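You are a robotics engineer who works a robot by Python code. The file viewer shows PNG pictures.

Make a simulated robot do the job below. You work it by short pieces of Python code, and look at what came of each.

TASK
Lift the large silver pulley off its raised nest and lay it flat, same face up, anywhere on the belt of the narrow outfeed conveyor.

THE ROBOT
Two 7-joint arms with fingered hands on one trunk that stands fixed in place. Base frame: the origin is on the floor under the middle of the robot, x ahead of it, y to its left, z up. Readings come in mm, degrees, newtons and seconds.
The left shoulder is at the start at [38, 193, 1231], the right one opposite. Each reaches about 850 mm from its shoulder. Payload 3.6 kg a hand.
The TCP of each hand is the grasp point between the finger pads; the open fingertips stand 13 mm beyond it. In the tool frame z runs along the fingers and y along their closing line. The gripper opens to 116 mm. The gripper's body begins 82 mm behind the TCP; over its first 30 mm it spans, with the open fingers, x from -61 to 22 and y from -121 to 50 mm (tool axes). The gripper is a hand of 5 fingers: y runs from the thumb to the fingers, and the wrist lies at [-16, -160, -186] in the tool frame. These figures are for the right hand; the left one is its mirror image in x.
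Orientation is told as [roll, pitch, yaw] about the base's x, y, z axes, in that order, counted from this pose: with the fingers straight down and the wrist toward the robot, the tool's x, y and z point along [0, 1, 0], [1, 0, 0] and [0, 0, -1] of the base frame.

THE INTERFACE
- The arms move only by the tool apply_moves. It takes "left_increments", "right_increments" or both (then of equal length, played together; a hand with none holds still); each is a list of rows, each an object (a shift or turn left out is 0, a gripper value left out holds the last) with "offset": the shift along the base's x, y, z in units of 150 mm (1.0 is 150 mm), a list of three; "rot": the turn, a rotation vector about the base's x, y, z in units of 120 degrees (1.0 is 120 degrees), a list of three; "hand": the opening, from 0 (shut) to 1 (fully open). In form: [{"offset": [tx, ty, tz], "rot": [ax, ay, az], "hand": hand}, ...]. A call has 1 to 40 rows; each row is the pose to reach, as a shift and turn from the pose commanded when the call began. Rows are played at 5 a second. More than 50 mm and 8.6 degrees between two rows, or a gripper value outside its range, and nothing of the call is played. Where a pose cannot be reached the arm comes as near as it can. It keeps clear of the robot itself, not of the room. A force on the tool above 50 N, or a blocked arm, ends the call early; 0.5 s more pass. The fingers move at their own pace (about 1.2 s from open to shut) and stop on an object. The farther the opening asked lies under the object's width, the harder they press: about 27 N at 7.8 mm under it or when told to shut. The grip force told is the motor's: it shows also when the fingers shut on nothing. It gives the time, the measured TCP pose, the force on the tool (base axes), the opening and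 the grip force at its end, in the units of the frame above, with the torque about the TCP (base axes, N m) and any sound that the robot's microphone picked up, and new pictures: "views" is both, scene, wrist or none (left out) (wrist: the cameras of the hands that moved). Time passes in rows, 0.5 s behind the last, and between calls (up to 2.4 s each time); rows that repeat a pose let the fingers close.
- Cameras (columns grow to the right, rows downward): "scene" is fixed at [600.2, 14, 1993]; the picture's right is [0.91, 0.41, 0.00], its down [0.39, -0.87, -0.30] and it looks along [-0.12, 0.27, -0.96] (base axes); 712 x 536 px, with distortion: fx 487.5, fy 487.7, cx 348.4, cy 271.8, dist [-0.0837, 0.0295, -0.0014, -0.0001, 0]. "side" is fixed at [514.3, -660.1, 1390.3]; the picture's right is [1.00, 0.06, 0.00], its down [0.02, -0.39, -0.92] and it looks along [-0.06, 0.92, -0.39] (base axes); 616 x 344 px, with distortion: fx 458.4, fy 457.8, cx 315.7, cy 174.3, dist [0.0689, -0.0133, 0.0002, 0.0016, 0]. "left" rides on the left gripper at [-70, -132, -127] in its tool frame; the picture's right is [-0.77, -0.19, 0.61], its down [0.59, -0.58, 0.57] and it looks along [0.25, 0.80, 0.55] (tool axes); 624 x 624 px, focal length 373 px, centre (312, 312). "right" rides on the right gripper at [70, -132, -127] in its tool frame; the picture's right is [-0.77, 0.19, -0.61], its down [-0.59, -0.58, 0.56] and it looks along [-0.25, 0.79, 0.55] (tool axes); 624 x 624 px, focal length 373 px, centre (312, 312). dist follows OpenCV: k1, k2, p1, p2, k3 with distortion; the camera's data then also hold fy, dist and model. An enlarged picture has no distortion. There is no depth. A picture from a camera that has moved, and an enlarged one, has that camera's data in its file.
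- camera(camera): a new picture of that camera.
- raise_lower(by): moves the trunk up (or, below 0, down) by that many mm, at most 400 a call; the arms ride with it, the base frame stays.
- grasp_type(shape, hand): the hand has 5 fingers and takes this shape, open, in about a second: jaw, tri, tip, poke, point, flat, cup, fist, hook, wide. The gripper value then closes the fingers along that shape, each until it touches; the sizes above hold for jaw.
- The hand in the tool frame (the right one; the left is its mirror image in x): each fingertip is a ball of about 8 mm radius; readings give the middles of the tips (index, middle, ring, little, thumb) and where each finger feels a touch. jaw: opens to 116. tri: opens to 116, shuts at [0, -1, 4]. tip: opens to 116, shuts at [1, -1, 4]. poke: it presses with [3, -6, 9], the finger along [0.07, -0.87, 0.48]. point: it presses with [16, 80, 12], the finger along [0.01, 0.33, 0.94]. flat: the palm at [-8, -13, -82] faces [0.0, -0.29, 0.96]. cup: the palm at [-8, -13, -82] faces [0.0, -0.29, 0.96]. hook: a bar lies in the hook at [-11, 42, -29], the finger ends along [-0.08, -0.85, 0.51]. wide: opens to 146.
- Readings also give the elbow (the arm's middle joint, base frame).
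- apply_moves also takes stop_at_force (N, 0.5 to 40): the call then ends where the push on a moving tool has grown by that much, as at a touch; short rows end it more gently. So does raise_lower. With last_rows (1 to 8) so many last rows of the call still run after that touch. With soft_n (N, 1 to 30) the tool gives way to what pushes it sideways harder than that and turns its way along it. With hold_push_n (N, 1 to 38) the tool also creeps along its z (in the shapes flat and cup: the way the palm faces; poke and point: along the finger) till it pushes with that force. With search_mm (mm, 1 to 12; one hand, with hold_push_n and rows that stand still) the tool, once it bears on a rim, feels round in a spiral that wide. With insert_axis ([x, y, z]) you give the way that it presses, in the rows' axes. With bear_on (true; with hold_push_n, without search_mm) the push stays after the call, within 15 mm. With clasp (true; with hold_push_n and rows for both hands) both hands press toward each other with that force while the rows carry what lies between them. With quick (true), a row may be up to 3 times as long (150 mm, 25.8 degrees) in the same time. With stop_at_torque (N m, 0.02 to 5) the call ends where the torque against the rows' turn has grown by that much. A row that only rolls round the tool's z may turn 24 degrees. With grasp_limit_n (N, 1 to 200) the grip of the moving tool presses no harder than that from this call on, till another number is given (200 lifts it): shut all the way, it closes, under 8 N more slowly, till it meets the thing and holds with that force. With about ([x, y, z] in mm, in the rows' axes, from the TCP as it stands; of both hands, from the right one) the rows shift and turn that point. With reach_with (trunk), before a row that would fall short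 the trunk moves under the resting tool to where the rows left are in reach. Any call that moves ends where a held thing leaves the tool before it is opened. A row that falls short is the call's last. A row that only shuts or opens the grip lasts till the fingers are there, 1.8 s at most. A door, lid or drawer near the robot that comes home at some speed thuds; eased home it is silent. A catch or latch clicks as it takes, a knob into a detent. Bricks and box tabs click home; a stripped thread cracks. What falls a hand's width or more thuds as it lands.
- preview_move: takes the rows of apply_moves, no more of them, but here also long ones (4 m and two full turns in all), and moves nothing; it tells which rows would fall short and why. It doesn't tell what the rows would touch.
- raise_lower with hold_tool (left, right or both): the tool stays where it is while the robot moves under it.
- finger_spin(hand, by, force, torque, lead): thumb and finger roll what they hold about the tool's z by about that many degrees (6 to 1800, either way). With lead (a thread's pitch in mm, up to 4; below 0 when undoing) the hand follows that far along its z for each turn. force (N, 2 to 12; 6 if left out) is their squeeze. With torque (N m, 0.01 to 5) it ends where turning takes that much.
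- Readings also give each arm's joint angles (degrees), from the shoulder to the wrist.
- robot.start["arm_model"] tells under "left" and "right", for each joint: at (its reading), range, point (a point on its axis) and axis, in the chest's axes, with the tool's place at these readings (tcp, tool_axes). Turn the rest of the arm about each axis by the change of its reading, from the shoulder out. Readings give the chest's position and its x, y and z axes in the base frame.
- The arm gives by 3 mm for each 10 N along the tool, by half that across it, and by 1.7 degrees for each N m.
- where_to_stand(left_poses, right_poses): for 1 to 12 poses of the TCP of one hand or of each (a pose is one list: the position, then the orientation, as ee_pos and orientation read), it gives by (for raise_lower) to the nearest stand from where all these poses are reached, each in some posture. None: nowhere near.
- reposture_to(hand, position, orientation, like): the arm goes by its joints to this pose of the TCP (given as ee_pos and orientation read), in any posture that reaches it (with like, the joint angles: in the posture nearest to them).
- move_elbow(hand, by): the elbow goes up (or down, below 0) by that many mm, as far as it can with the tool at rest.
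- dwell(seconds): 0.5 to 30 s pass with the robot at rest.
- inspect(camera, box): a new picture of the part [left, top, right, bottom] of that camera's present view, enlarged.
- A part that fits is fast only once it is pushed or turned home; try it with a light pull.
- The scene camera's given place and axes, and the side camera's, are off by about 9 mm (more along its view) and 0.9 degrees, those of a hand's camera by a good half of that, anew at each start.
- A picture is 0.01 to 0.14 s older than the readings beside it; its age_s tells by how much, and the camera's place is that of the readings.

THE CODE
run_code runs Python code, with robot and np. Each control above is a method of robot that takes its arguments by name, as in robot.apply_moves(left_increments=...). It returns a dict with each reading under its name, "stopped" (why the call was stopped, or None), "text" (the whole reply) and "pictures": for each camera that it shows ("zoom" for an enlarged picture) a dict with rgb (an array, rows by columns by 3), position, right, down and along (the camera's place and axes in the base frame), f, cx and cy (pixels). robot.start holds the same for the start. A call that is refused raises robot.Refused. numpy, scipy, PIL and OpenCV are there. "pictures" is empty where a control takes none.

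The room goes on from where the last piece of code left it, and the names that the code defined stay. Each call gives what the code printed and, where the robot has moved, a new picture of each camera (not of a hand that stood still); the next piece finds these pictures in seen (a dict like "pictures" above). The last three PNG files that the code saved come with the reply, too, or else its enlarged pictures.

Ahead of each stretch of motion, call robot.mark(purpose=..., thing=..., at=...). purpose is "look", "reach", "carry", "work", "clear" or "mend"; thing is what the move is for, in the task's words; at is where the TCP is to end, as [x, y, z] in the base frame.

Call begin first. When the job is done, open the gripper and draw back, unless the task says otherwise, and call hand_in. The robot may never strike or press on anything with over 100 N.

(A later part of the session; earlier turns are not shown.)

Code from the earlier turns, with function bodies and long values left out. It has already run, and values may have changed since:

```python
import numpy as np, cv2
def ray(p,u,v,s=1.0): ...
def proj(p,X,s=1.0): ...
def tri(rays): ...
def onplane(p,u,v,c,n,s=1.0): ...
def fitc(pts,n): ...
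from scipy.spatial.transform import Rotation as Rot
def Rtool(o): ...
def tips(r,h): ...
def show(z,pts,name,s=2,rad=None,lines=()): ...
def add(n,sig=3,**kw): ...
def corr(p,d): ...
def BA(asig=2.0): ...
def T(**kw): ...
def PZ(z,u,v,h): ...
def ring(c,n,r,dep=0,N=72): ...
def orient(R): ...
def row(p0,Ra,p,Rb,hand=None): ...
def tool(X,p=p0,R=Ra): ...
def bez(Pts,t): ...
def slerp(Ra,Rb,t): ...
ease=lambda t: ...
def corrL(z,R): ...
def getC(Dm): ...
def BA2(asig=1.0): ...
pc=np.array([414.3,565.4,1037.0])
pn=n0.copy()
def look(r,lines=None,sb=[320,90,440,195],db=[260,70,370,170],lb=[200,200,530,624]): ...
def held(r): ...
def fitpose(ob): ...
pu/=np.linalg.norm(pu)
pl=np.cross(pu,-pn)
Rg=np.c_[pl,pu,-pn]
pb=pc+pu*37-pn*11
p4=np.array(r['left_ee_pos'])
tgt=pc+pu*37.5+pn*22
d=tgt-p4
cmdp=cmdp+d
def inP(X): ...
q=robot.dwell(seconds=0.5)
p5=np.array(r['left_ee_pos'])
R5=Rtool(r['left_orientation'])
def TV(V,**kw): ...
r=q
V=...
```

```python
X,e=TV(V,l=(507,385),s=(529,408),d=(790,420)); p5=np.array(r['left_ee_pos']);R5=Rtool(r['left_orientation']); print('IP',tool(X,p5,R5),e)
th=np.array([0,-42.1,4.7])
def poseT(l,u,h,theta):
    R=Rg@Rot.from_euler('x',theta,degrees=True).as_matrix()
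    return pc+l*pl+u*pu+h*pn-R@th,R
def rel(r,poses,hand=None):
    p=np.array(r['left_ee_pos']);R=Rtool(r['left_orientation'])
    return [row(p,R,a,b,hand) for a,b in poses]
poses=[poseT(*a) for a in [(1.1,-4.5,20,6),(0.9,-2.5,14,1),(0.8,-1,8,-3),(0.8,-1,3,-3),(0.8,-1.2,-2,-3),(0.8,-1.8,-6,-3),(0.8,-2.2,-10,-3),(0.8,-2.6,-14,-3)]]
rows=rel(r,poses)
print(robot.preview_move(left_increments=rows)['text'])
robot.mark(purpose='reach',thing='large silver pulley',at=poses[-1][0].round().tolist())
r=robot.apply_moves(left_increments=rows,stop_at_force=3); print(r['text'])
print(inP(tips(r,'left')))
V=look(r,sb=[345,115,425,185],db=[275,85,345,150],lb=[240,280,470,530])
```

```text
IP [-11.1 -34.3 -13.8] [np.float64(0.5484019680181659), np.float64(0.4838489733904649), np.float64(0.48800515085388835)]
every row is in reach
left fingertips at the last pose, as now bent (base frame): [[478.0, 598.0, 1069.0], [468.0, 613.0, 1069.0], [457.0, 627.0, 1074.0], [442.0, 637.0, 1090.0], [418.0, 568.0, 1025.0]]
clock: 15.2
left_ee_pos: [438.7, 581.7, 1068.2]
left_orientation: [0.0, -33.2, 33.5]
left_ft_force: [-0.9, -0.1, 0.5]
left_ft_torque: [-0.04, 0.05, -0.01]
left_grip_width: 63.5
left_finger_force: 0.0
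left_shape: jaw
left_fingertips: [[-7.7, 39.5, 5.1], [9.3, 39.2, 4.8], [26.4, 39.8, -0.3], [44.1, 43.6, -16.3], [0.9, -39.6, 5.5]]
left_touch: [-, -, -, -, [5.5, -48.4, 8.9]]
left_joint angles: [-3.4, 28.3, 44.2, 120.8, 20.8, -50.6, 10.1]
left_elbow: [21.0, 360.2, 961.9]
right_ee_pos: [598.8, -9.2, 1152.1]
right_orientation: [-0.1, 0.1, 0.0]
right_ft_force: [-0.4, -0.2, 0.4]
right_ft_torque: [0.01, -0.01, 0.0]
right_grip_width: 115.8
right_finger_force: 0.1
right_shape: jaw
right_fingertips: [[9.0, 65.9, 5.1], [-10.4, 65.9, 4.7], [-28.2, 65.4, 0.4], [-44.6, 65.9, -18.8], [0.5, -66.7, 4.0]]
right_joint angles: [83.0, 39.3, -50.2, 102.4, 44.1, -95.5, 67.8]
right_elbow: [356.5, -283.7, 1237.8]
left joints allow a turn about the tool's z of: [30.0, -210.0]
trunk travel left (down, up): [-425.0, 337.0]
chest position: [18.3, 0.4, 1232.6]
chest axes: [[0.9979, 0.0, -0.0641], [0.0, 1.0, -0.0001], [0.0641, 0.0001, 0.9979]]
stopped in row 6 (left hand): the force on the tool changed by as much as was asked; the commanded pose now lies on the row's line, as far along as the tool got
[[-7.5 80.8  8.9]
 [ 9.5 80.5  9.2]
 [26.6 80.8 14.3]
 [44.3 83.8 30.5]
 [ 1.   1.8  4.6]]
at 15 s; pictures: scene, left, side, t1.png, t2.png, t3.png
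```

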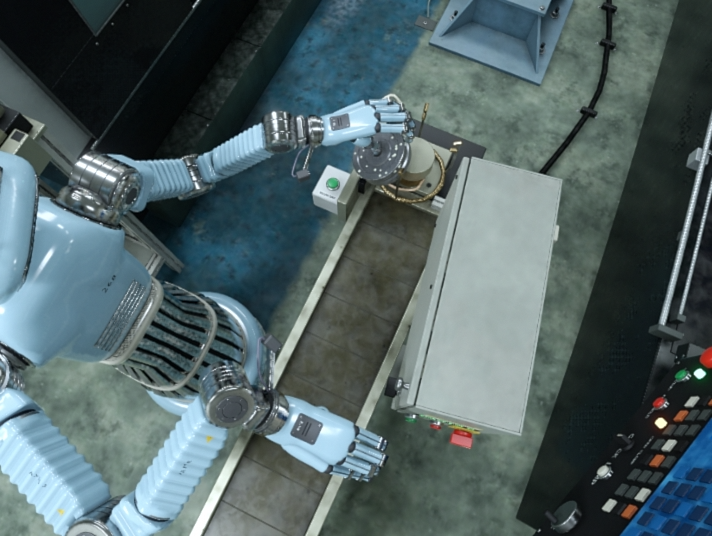

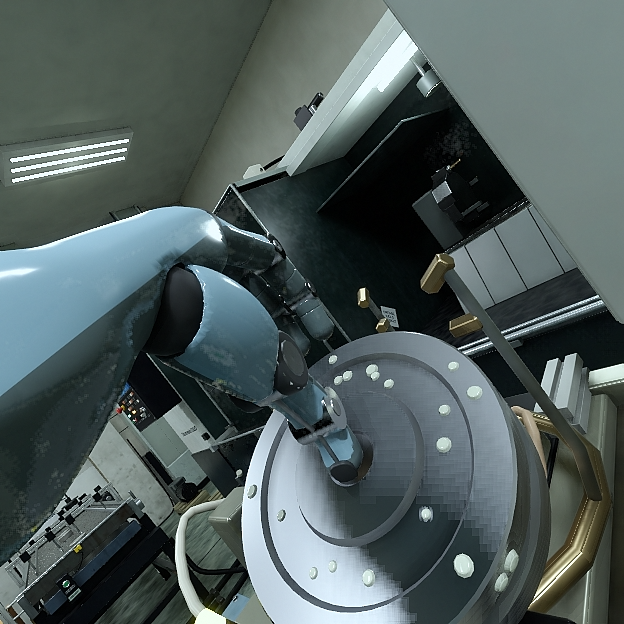

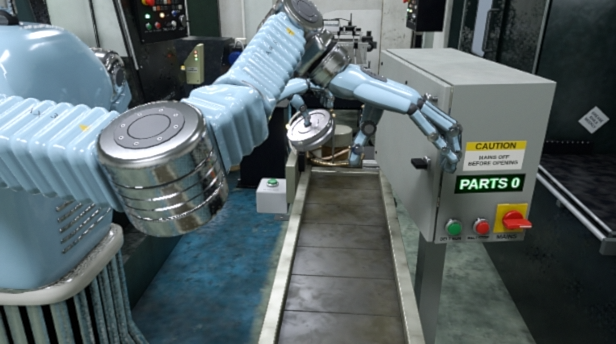

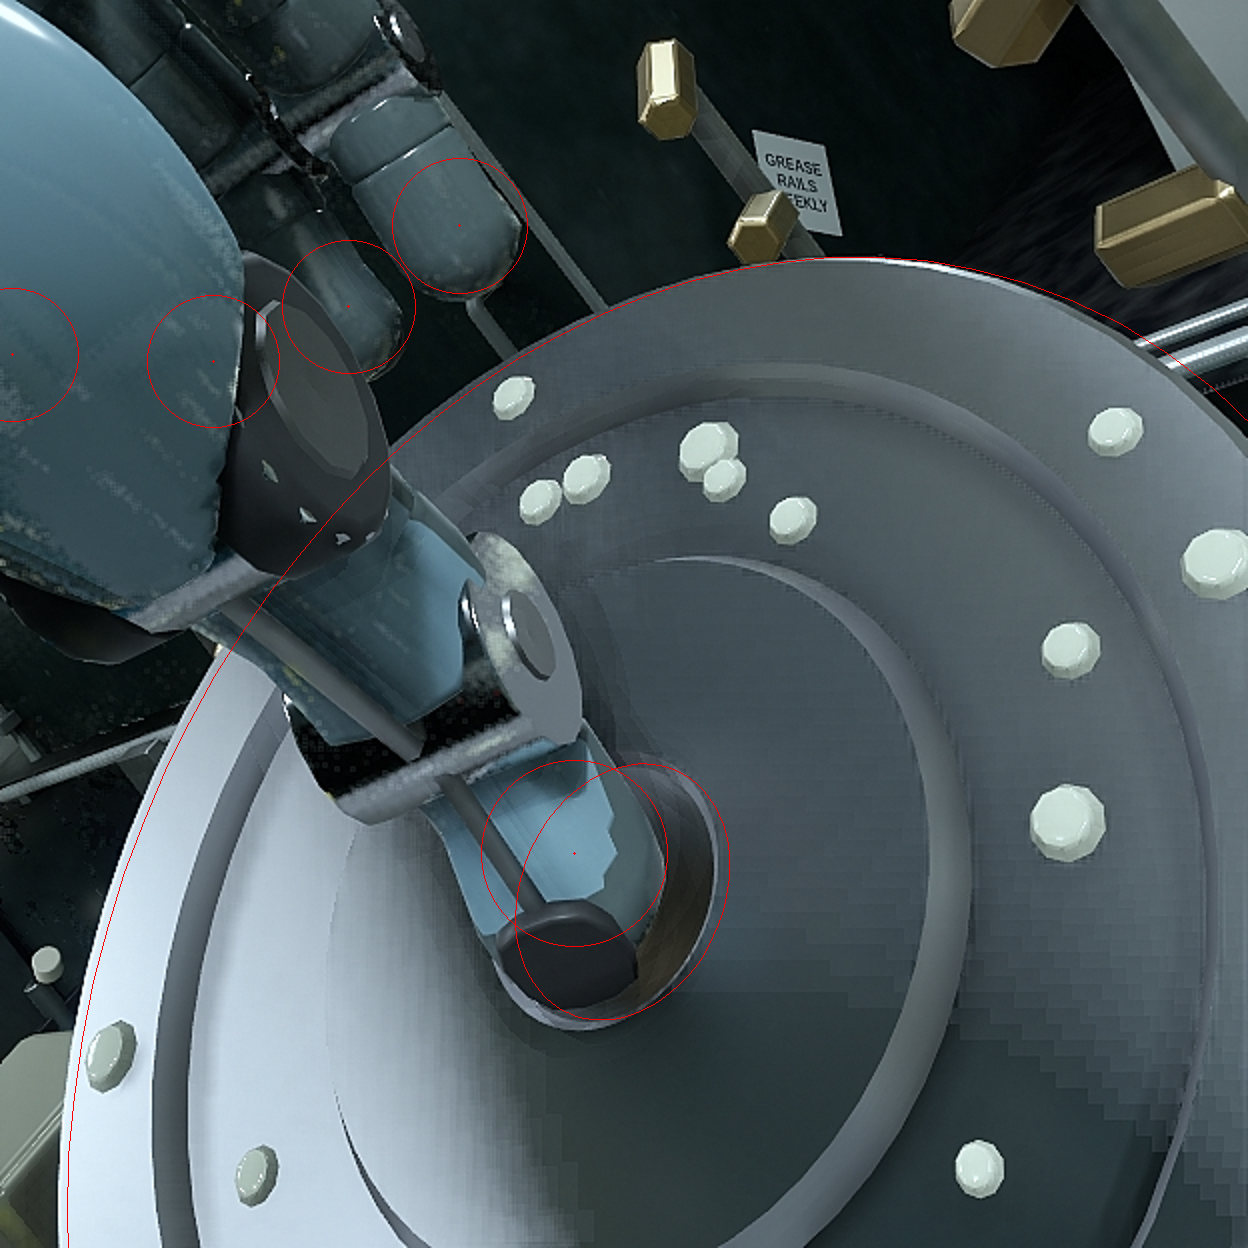

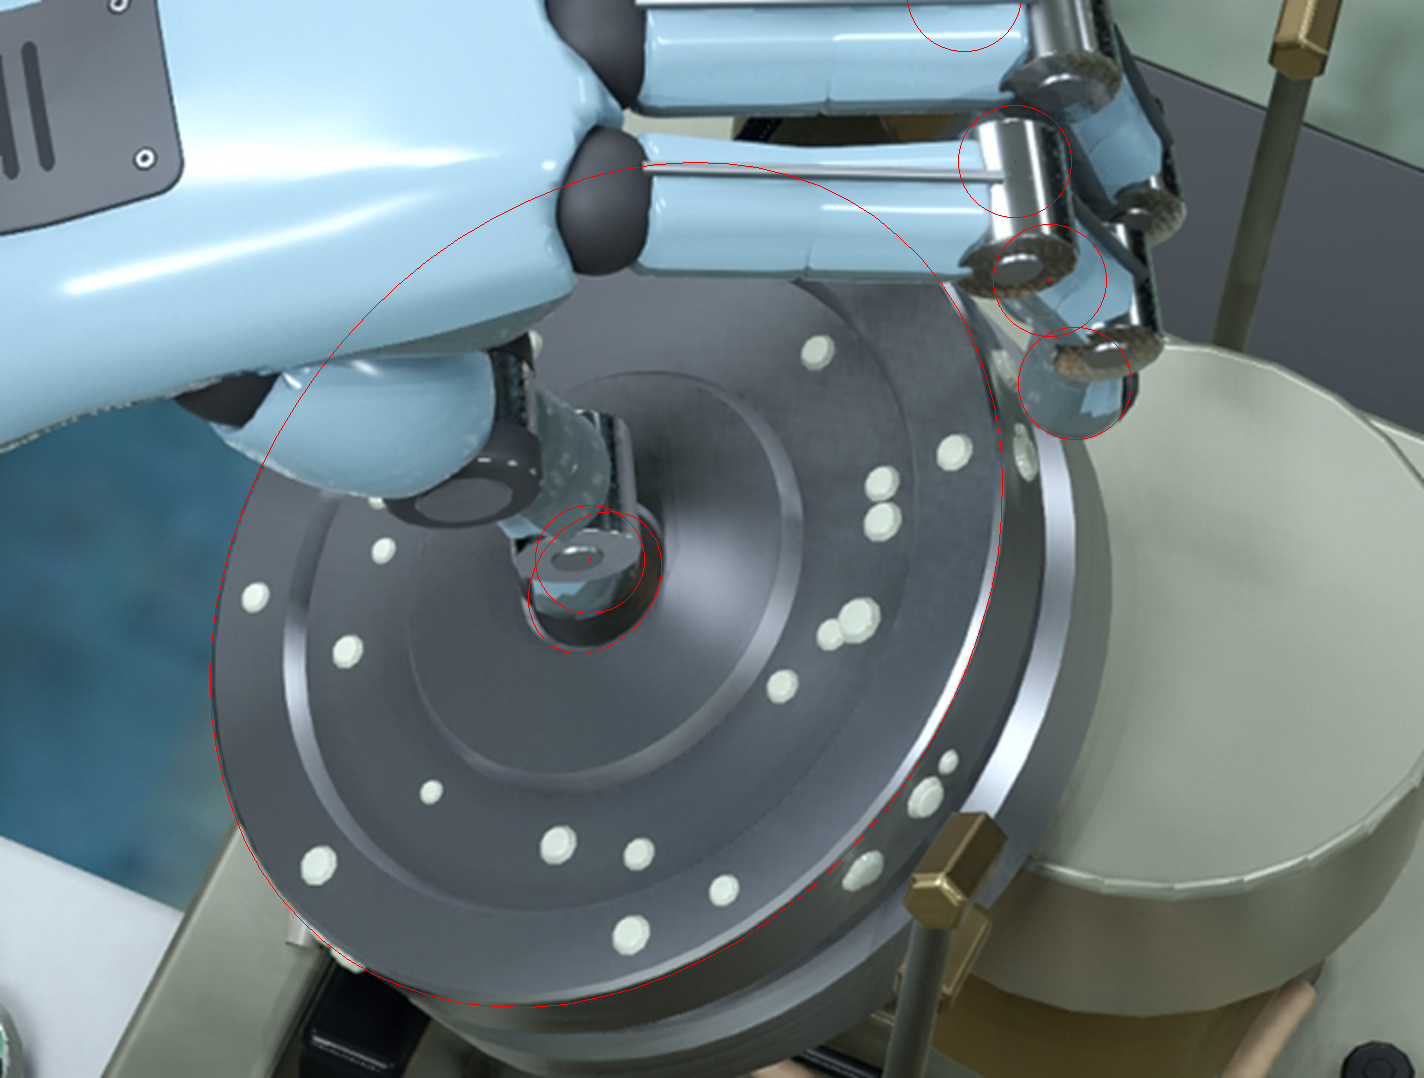

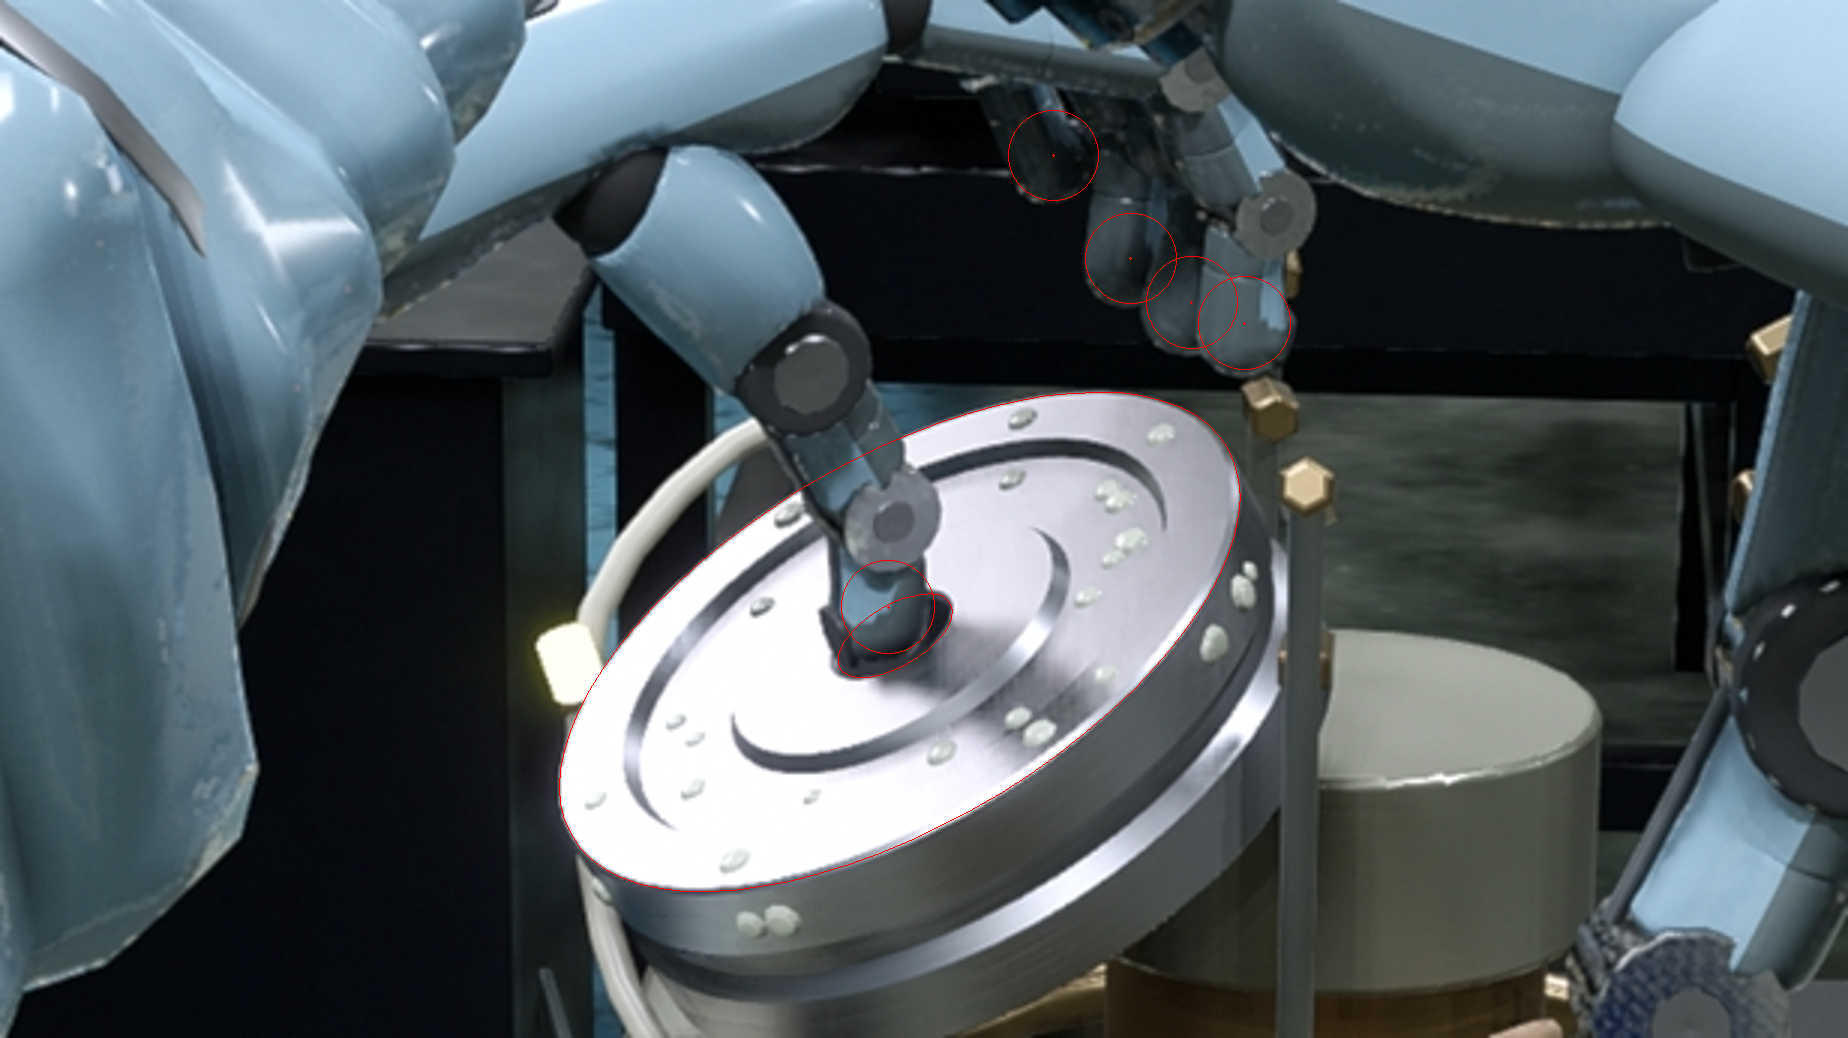

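```python
p6=np.array(r['left_ee_pos']);R6=Rtool(r['left_orientation'])
X,e=TV(V,l=(531,634),s=(577,558),d=(893,521)); ip=tool(X,p6,R6); print('IP',ip,np.round(e,1))
X,e=TV(V,l=(315,390),s=(463,500),d=(812,374)); print('MCP',tool(X,p6,R6),np.round(e,1))
t=np.array(r['left_fingertips'][4]); print('alpha',np.degrees(np.arctan2(ip[1]-t[1],t[2]-ip[2])))
bore_l=[(640,755),(700,790),(719,870),(700,955),(650,1012),(585,1030),(520,1005),(497,965)]
cb,rb,ee=fitc(np.array([onplane(V['l'],*q_,pc,pn,2) for q_ in bore_l]),pn); print(inP(cb),rb,ee)
bore_s=[(650,517),(664,560),(655,605),(625,640),(580,652),(540,635),(525,595)]
cb,rb,ee=fitc(np.array([onplane(V['s'],*q_,pc,pn,2) for q_ in bore_s]),pn); print(inP(cb),rb,ee)
# nail corners on the plane through the tip
for uv in [(497,940),(510,980),(565,1008),(615,1000),(637,975),(575,900)]:
    print(uv,[ (tool(onplane(V['l'],*uv,p6+R6@(t+[0,-k,0]),R6[:,1],2),p6,R6)-t).round(1) for k in (8,10)])
th=np.array([0.5,-39.8,5.3])
print(robot.preview_move(left_increments=rel(r,[poseT(1,2.3,6,-20),poseT(1,2.3,-13,-20),poseT(1,2,-13,2)]))['text'])
```

```text
IP [ -9.9 -33.1 -13. ] [0.5 0.1 0.5]
MCP [-15.5 -32.8 -47.3] [0.4 0.1 0.4]
alpha 19.35899417569472
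[[ 1.6  0.7 -0. ]] 11.99760109043724 [ 0.1  0.  -0.3  0.2  0.2 -0.2 -0.   0. ]
[[0.6 0.3 0. ]] 11.652071099088628 [ 0.1 -0.4  0.1  0.3 -0.2 -0.1  0.1]
(497, 940) [array([ 5.3, -8. , -7.4]), array([  3.6, -10. , -10.5])]
(510, 980) [array([ 8.3, -8. , -1.5]), array([  6.5, -10. ,  -4.8])]
(565, 1008) [array([ 8.1, -8. ,  6.4]), array([  6.3, -10. ,   3. ])]
(615, 1000) [array([ 4.7, -8. ,  9.3]), array([  3. , -10. ,   5.8])]
(637, 975) [array([ 1.3, -8. ,  7.7]), array([ -0.4, -10. ,   4.2])]
(575, 900) [array([-2. , -8. , -6.5]), array([ -3.6, -10. ,  -9.7])]
every row is in reach
left fingertips at the last pose, as now bent (base frame): [[483.0, 602.0, 1065.0], [473.0, 617.0, 1065.0], [462.0, 630.0, 1070.0], [448.0, 641.0, 1087.0], [420.0, 570.0, 1028.0]]
at 15 s; pictures: scene, side
```

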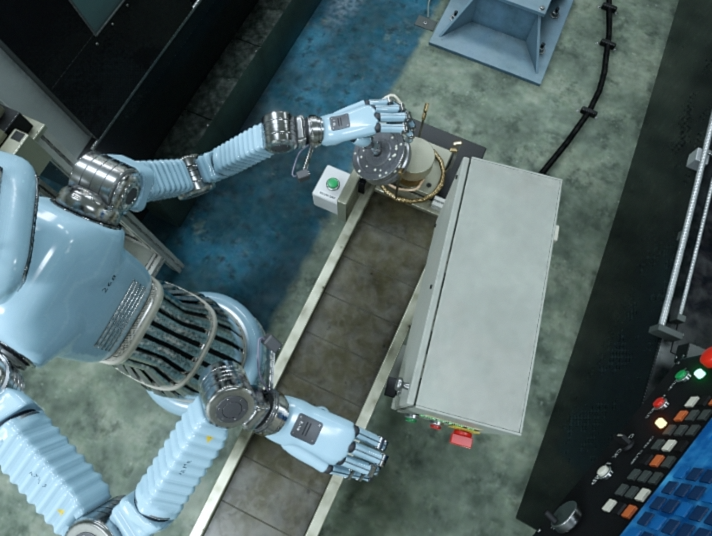

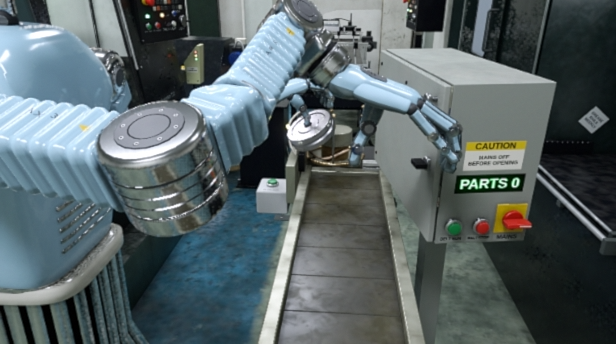

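```python
poses=[poseT(*a) for a in [(0.9,2.0,6,-8),(0.8,2.2,6.5,-14),(0.7,2.3,5,-19),(0.7,2.3,1,-19),(0.7,2.3,-3,-19),(0.7,2.3,-7,-19),(0.7,2.3,-11,-19),(0.7,2.3,-14,-19)]]
rows=rel(r,poses)
robot.mark(purpose='reach',thing='large silver pulley',at=poses[-1][0].round().tolist())
r=robot.apply_moves(left_increments=rows,stop_at_force=5); print(r['text'])
print(inP(tips(r,'left')))
V=look(r,sb=[345,115,425,185],db=[275,85,345,150],lb=[240,280,470,530])
```

```text
clock: 17.3
left_ee_pos: [439.6, 583.0, 1059.5]
left_orientation: [-0.2, -49.5, 33.5]
left_ft_force: [-2.4, -1.2, 0.5]
left_ft_torque: [-0.03, 0.02, -0.02]
left_grip_width: 63.6
left_finger_force: 0.0
left_shape: jaw
left_fingertips: [[-7.7, 39.5, 5.1], [9.3, 39.2, 4.8], [26.4, 39.8, -0.3], [44.1, 43.6, -16.3], [0.9, -39.6, 5.5]]
left_touch: [-, -, -, -, [-2.1, -27.5, -5.6]]
left_joint angles: [-6.5, 19.0, 42.1, 115.5, 18.2, -21.6, 5.2]
left_elbow: [5.6, 313.9, 946.3]
right_ee_pos: [598.7, -9.2, 1152.2]
right_orientation: [-0.1, 0.0, 0.0]
right_ft_force: [0.1, 0.2, -0.9]
right_ft_torque: [0.03, -0.02, 0.0]
right_grip_width: 115.8
right_finger_force: 0.1
right_shape: jaw
right_fingertips: [[9.0, 65.9, 5.1], [-10.4, 65.9, 4.7], [-28.2, 65.4, 0.4], [-44.6, 65.9, -18.8], [0.5, -66.7, 4.0]]
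right_joint angles: [83.0, 39.3, -50.2, 102.4, 44.1, -95.5, 67.8]
right_elbow: [356.5, -283.7, 1237.8]
left joints allow a turn about the tool's z of: [320.0, -300.0]
trunk travel left (down, up): [-425.0, 337.0]
chest position: [18.2, 0.4, 1232.6]
chest axes: [[0.998, 0.0002, -0.064], [-0.0002, 1.0, -0.0001], [0.064, 0.0001, 0.998]]
[[ -6.9  77.   11.9]
 [ 10.1  76.6  12.1]
 [ 27.2  75.5  17. ]
 [ 44.9  73.8  33.3]
 [  1.6   2.3 -14.3]]
at 17 s; pictures: scene, left, side, t1.png, t2.png, t3.png
```

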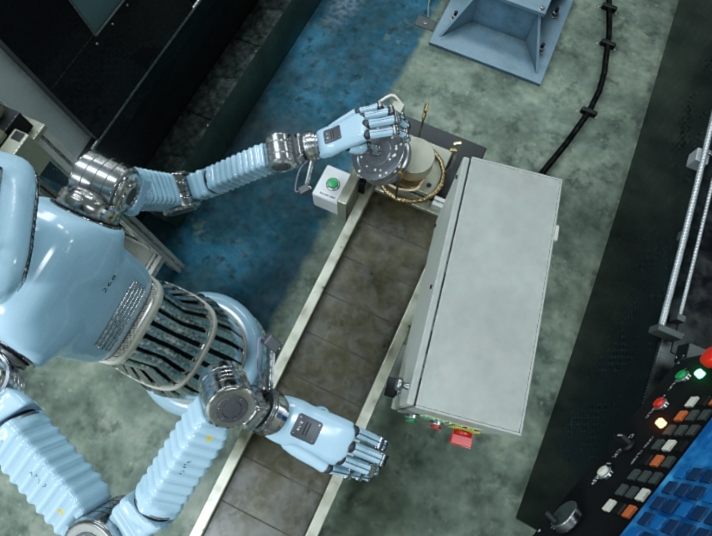

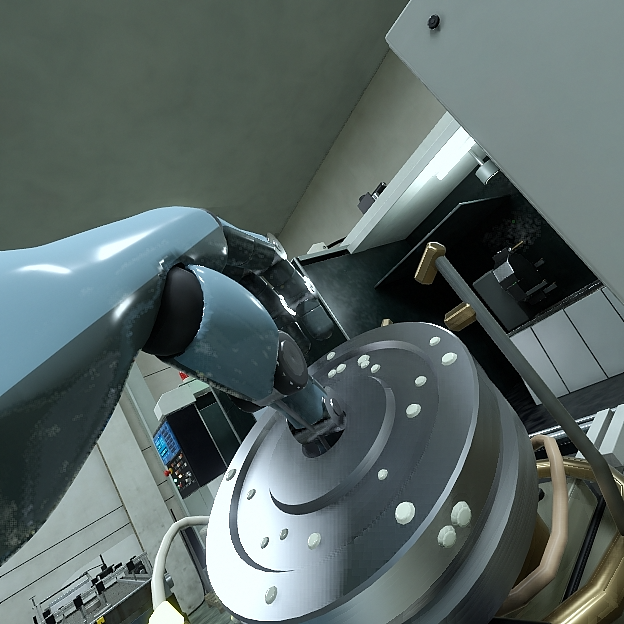

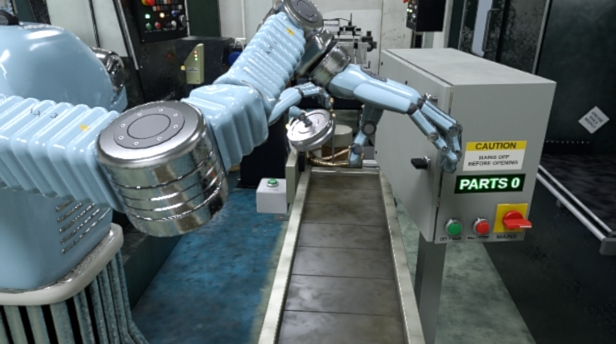

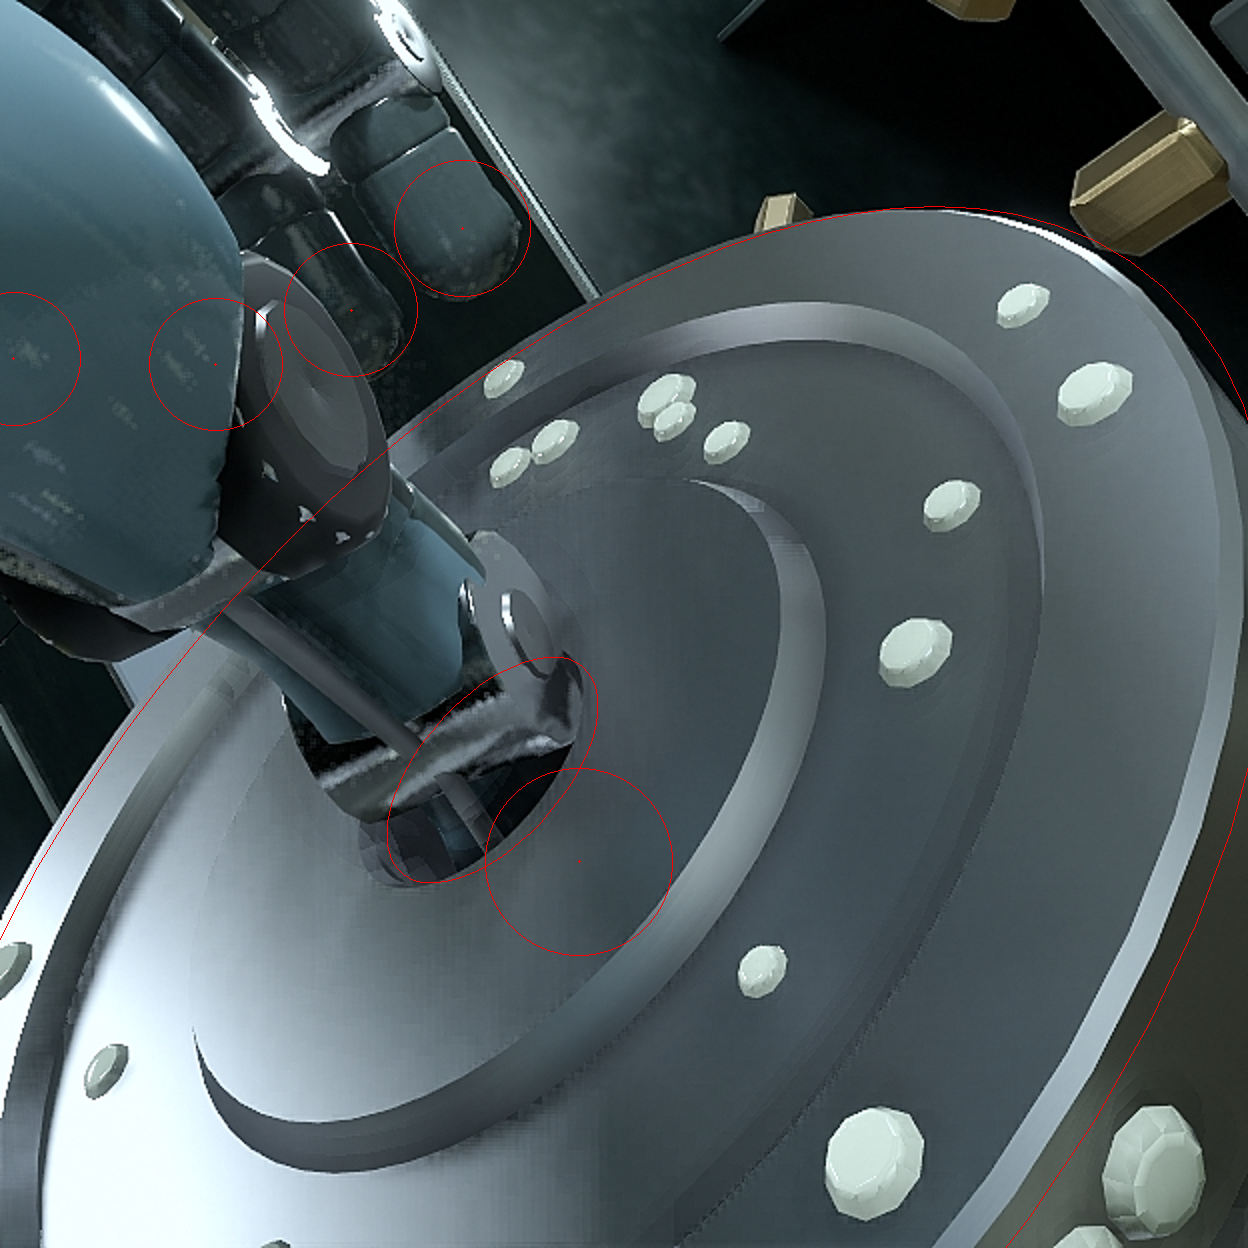

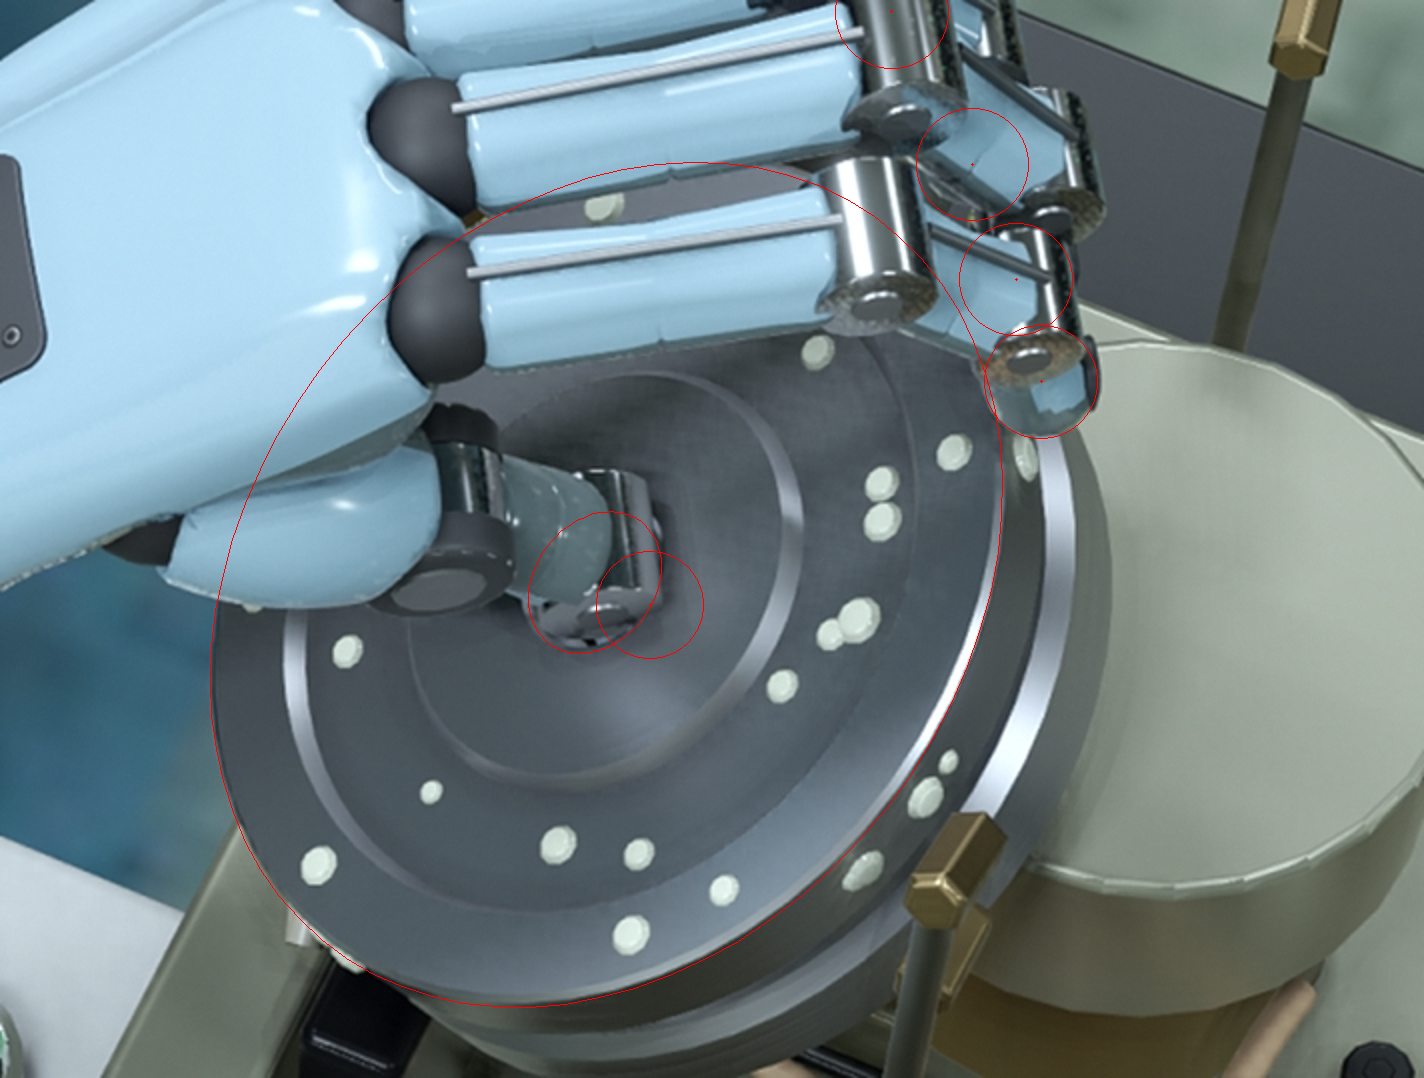

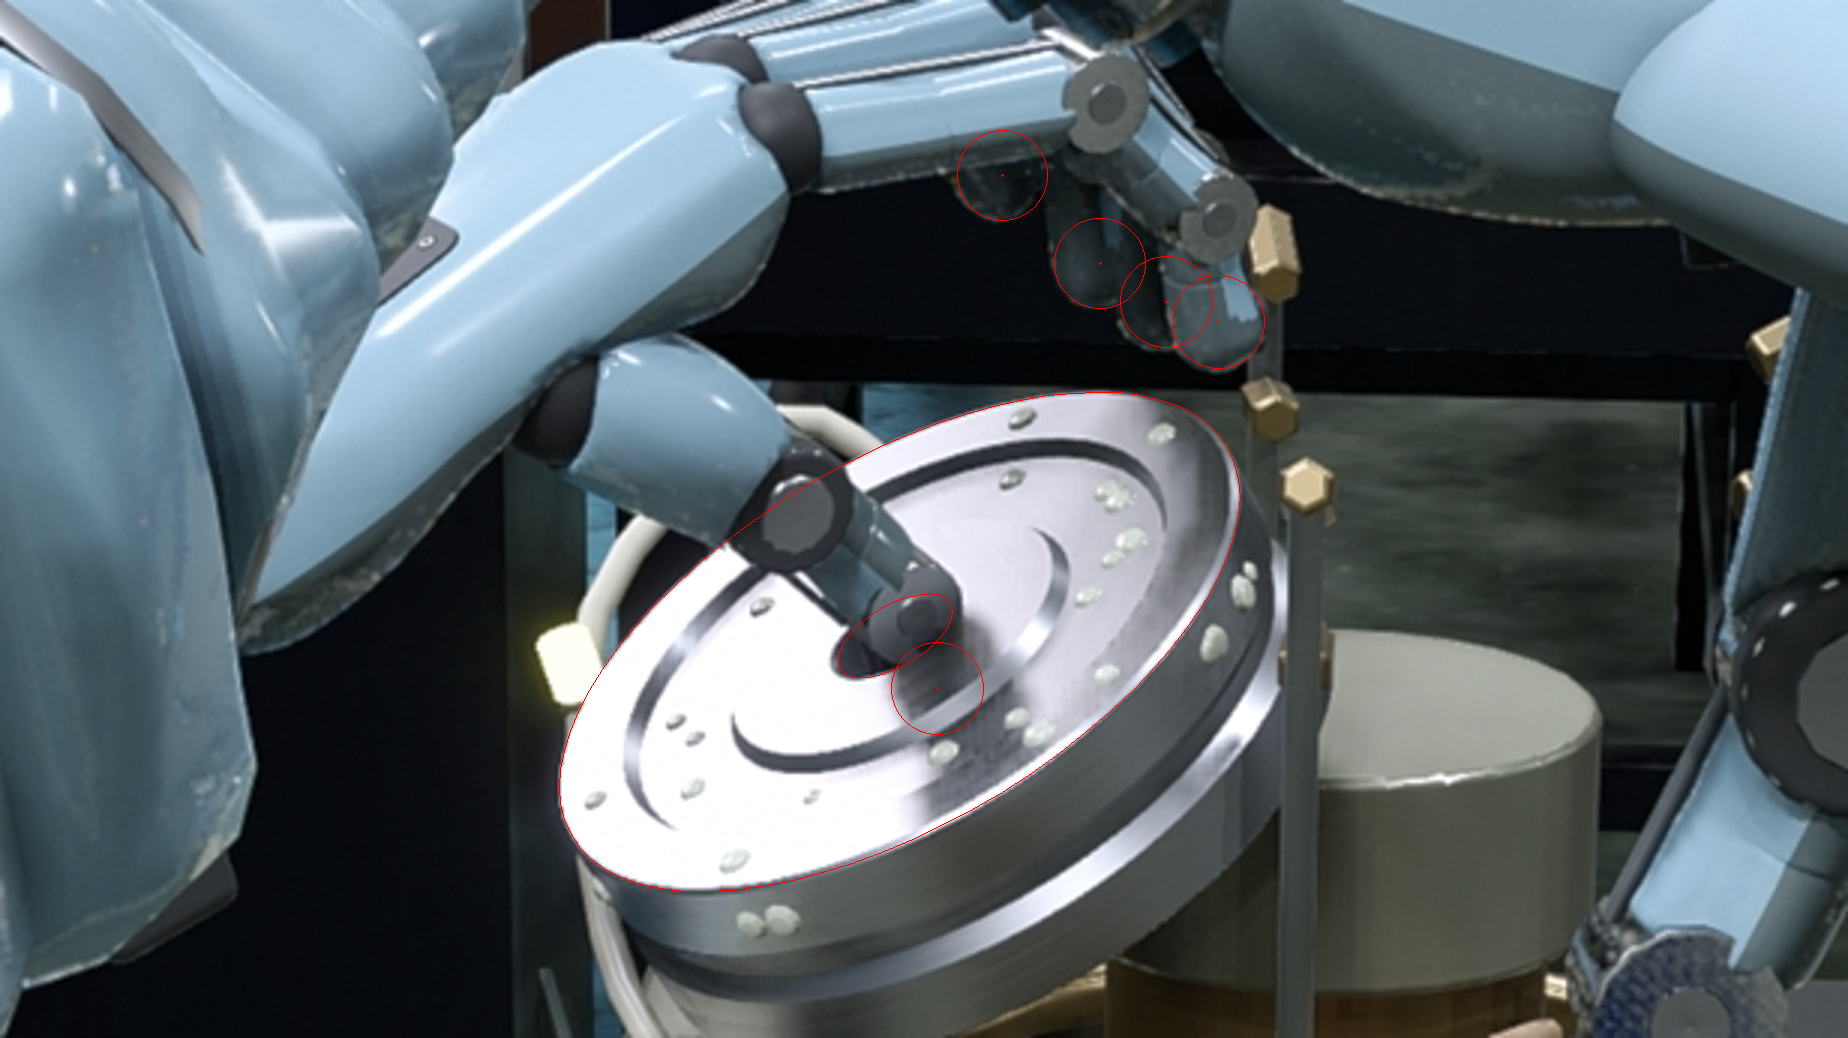

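```python
knee=np.array([0.5,-33.1,-13.0])
p7=np.array(r['left_ee_pos']);R7=Rtool(r['left_orientation']); k0=inP(p7+R7@knee)[0]; print(k0)
def poseK(l,u,h,theta):
    R=Rg@Rot.from_euler('x',theta,degrees=True).as_matrix()
    return pc+l*pl+u*pu+h*pn-R@knee,R
poses=[poseK(k0[0],k0[1]-0.4,h,t) for h,t in [(4.2,-15),(3.2,-10),(3,-5),(3,-1.5),(3,1)]]
rows=rel(r,poses)
robot.mark(purpose='reach',thing='large silver pulley',at=poses[-1][0].round().tolist())
r=robot.apply_moves(left_increments=rows,stop_at_force=10); print(r['text'])
print(inP(tips(r,'left')))
V=look(r,sb=[345,115,425,185],db=[275,85,345,150],lb=[240,240,490,560])
```

```text
[1.3 2.4 5.3]
clock: 18.8
left_ee_pos: [443.7, 583.0, 1048.3]
left_orientation: [-0.7, -30.1, 33.8]
left_ft_force: [-2.3, -2.8, 5.1]
left_ft_torque: [0.02, -0.5, -0.04]
left_grip_width: 61.4
left_finger_force: 0.0
left_shape: jaw
left_fingertips: [[-7.7, 39.5, 5.1], [9.3, 39.2, 4.8], [26.4, 39.8, -0.3], [44.1, 43.6, -16.3], [-1.1, -37.4, 4.7]]
left_touch: [-, -, -, -, [0.0, -37.6, 3.8]]
left_joint angles: [-2.7, 28.6, 43.2, 118.5, 20.8, -52.0, 10.2]
left_elbow: [29.5, 359.1, 966.2]
right_ee_pos: [598.7, -9.7, 1152.4]
right_orientation: [-0.1, 0.0, 0.0]
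right_ft_force: [0.9, 0.1, 0.3]
right_ft_torque: [0.02, -0.01, -0.01]
right_grip_width: 115.8
right_finger_force: 0.1
right_shape: jaw
right_fingertips: [[9.0, 65.9, 5.1], [-10.4, 65.9, 4.7], [-28.2, 65.4, 0.4], [-44.6, 65.9, -18.8], [0.5, -66.7, 4.0]]
right_joint angles: [83.0, 39.2, -50.2, 102.4, 44.1, -95.5, 67.8]
right_elbow: [356.5, -283.7, 1237.8]
left joints allow a turn about the tool's z of: [30.0, -190.0]
trunk travel left (down, up): [-425.0, 337.0]
chest position: [17.7, -0.3, 1232.6]
chest axes: [[0.998, -0.0002, -0.0635], [0.0003, 1.0, 0.0006], [0.0635, -0.0006, 0.998]]
[[ -9.   74.8 -12.8]
 [  8.   74.4 -12.7]
 [ 25.1  74.9  -7.8]
 [ 43.   78.7   8.1]
 [ -2.9  -2.2 -12.1]]
at 19 s; pictures: scene, left, side, t1.png, t2.png, t3.png
```

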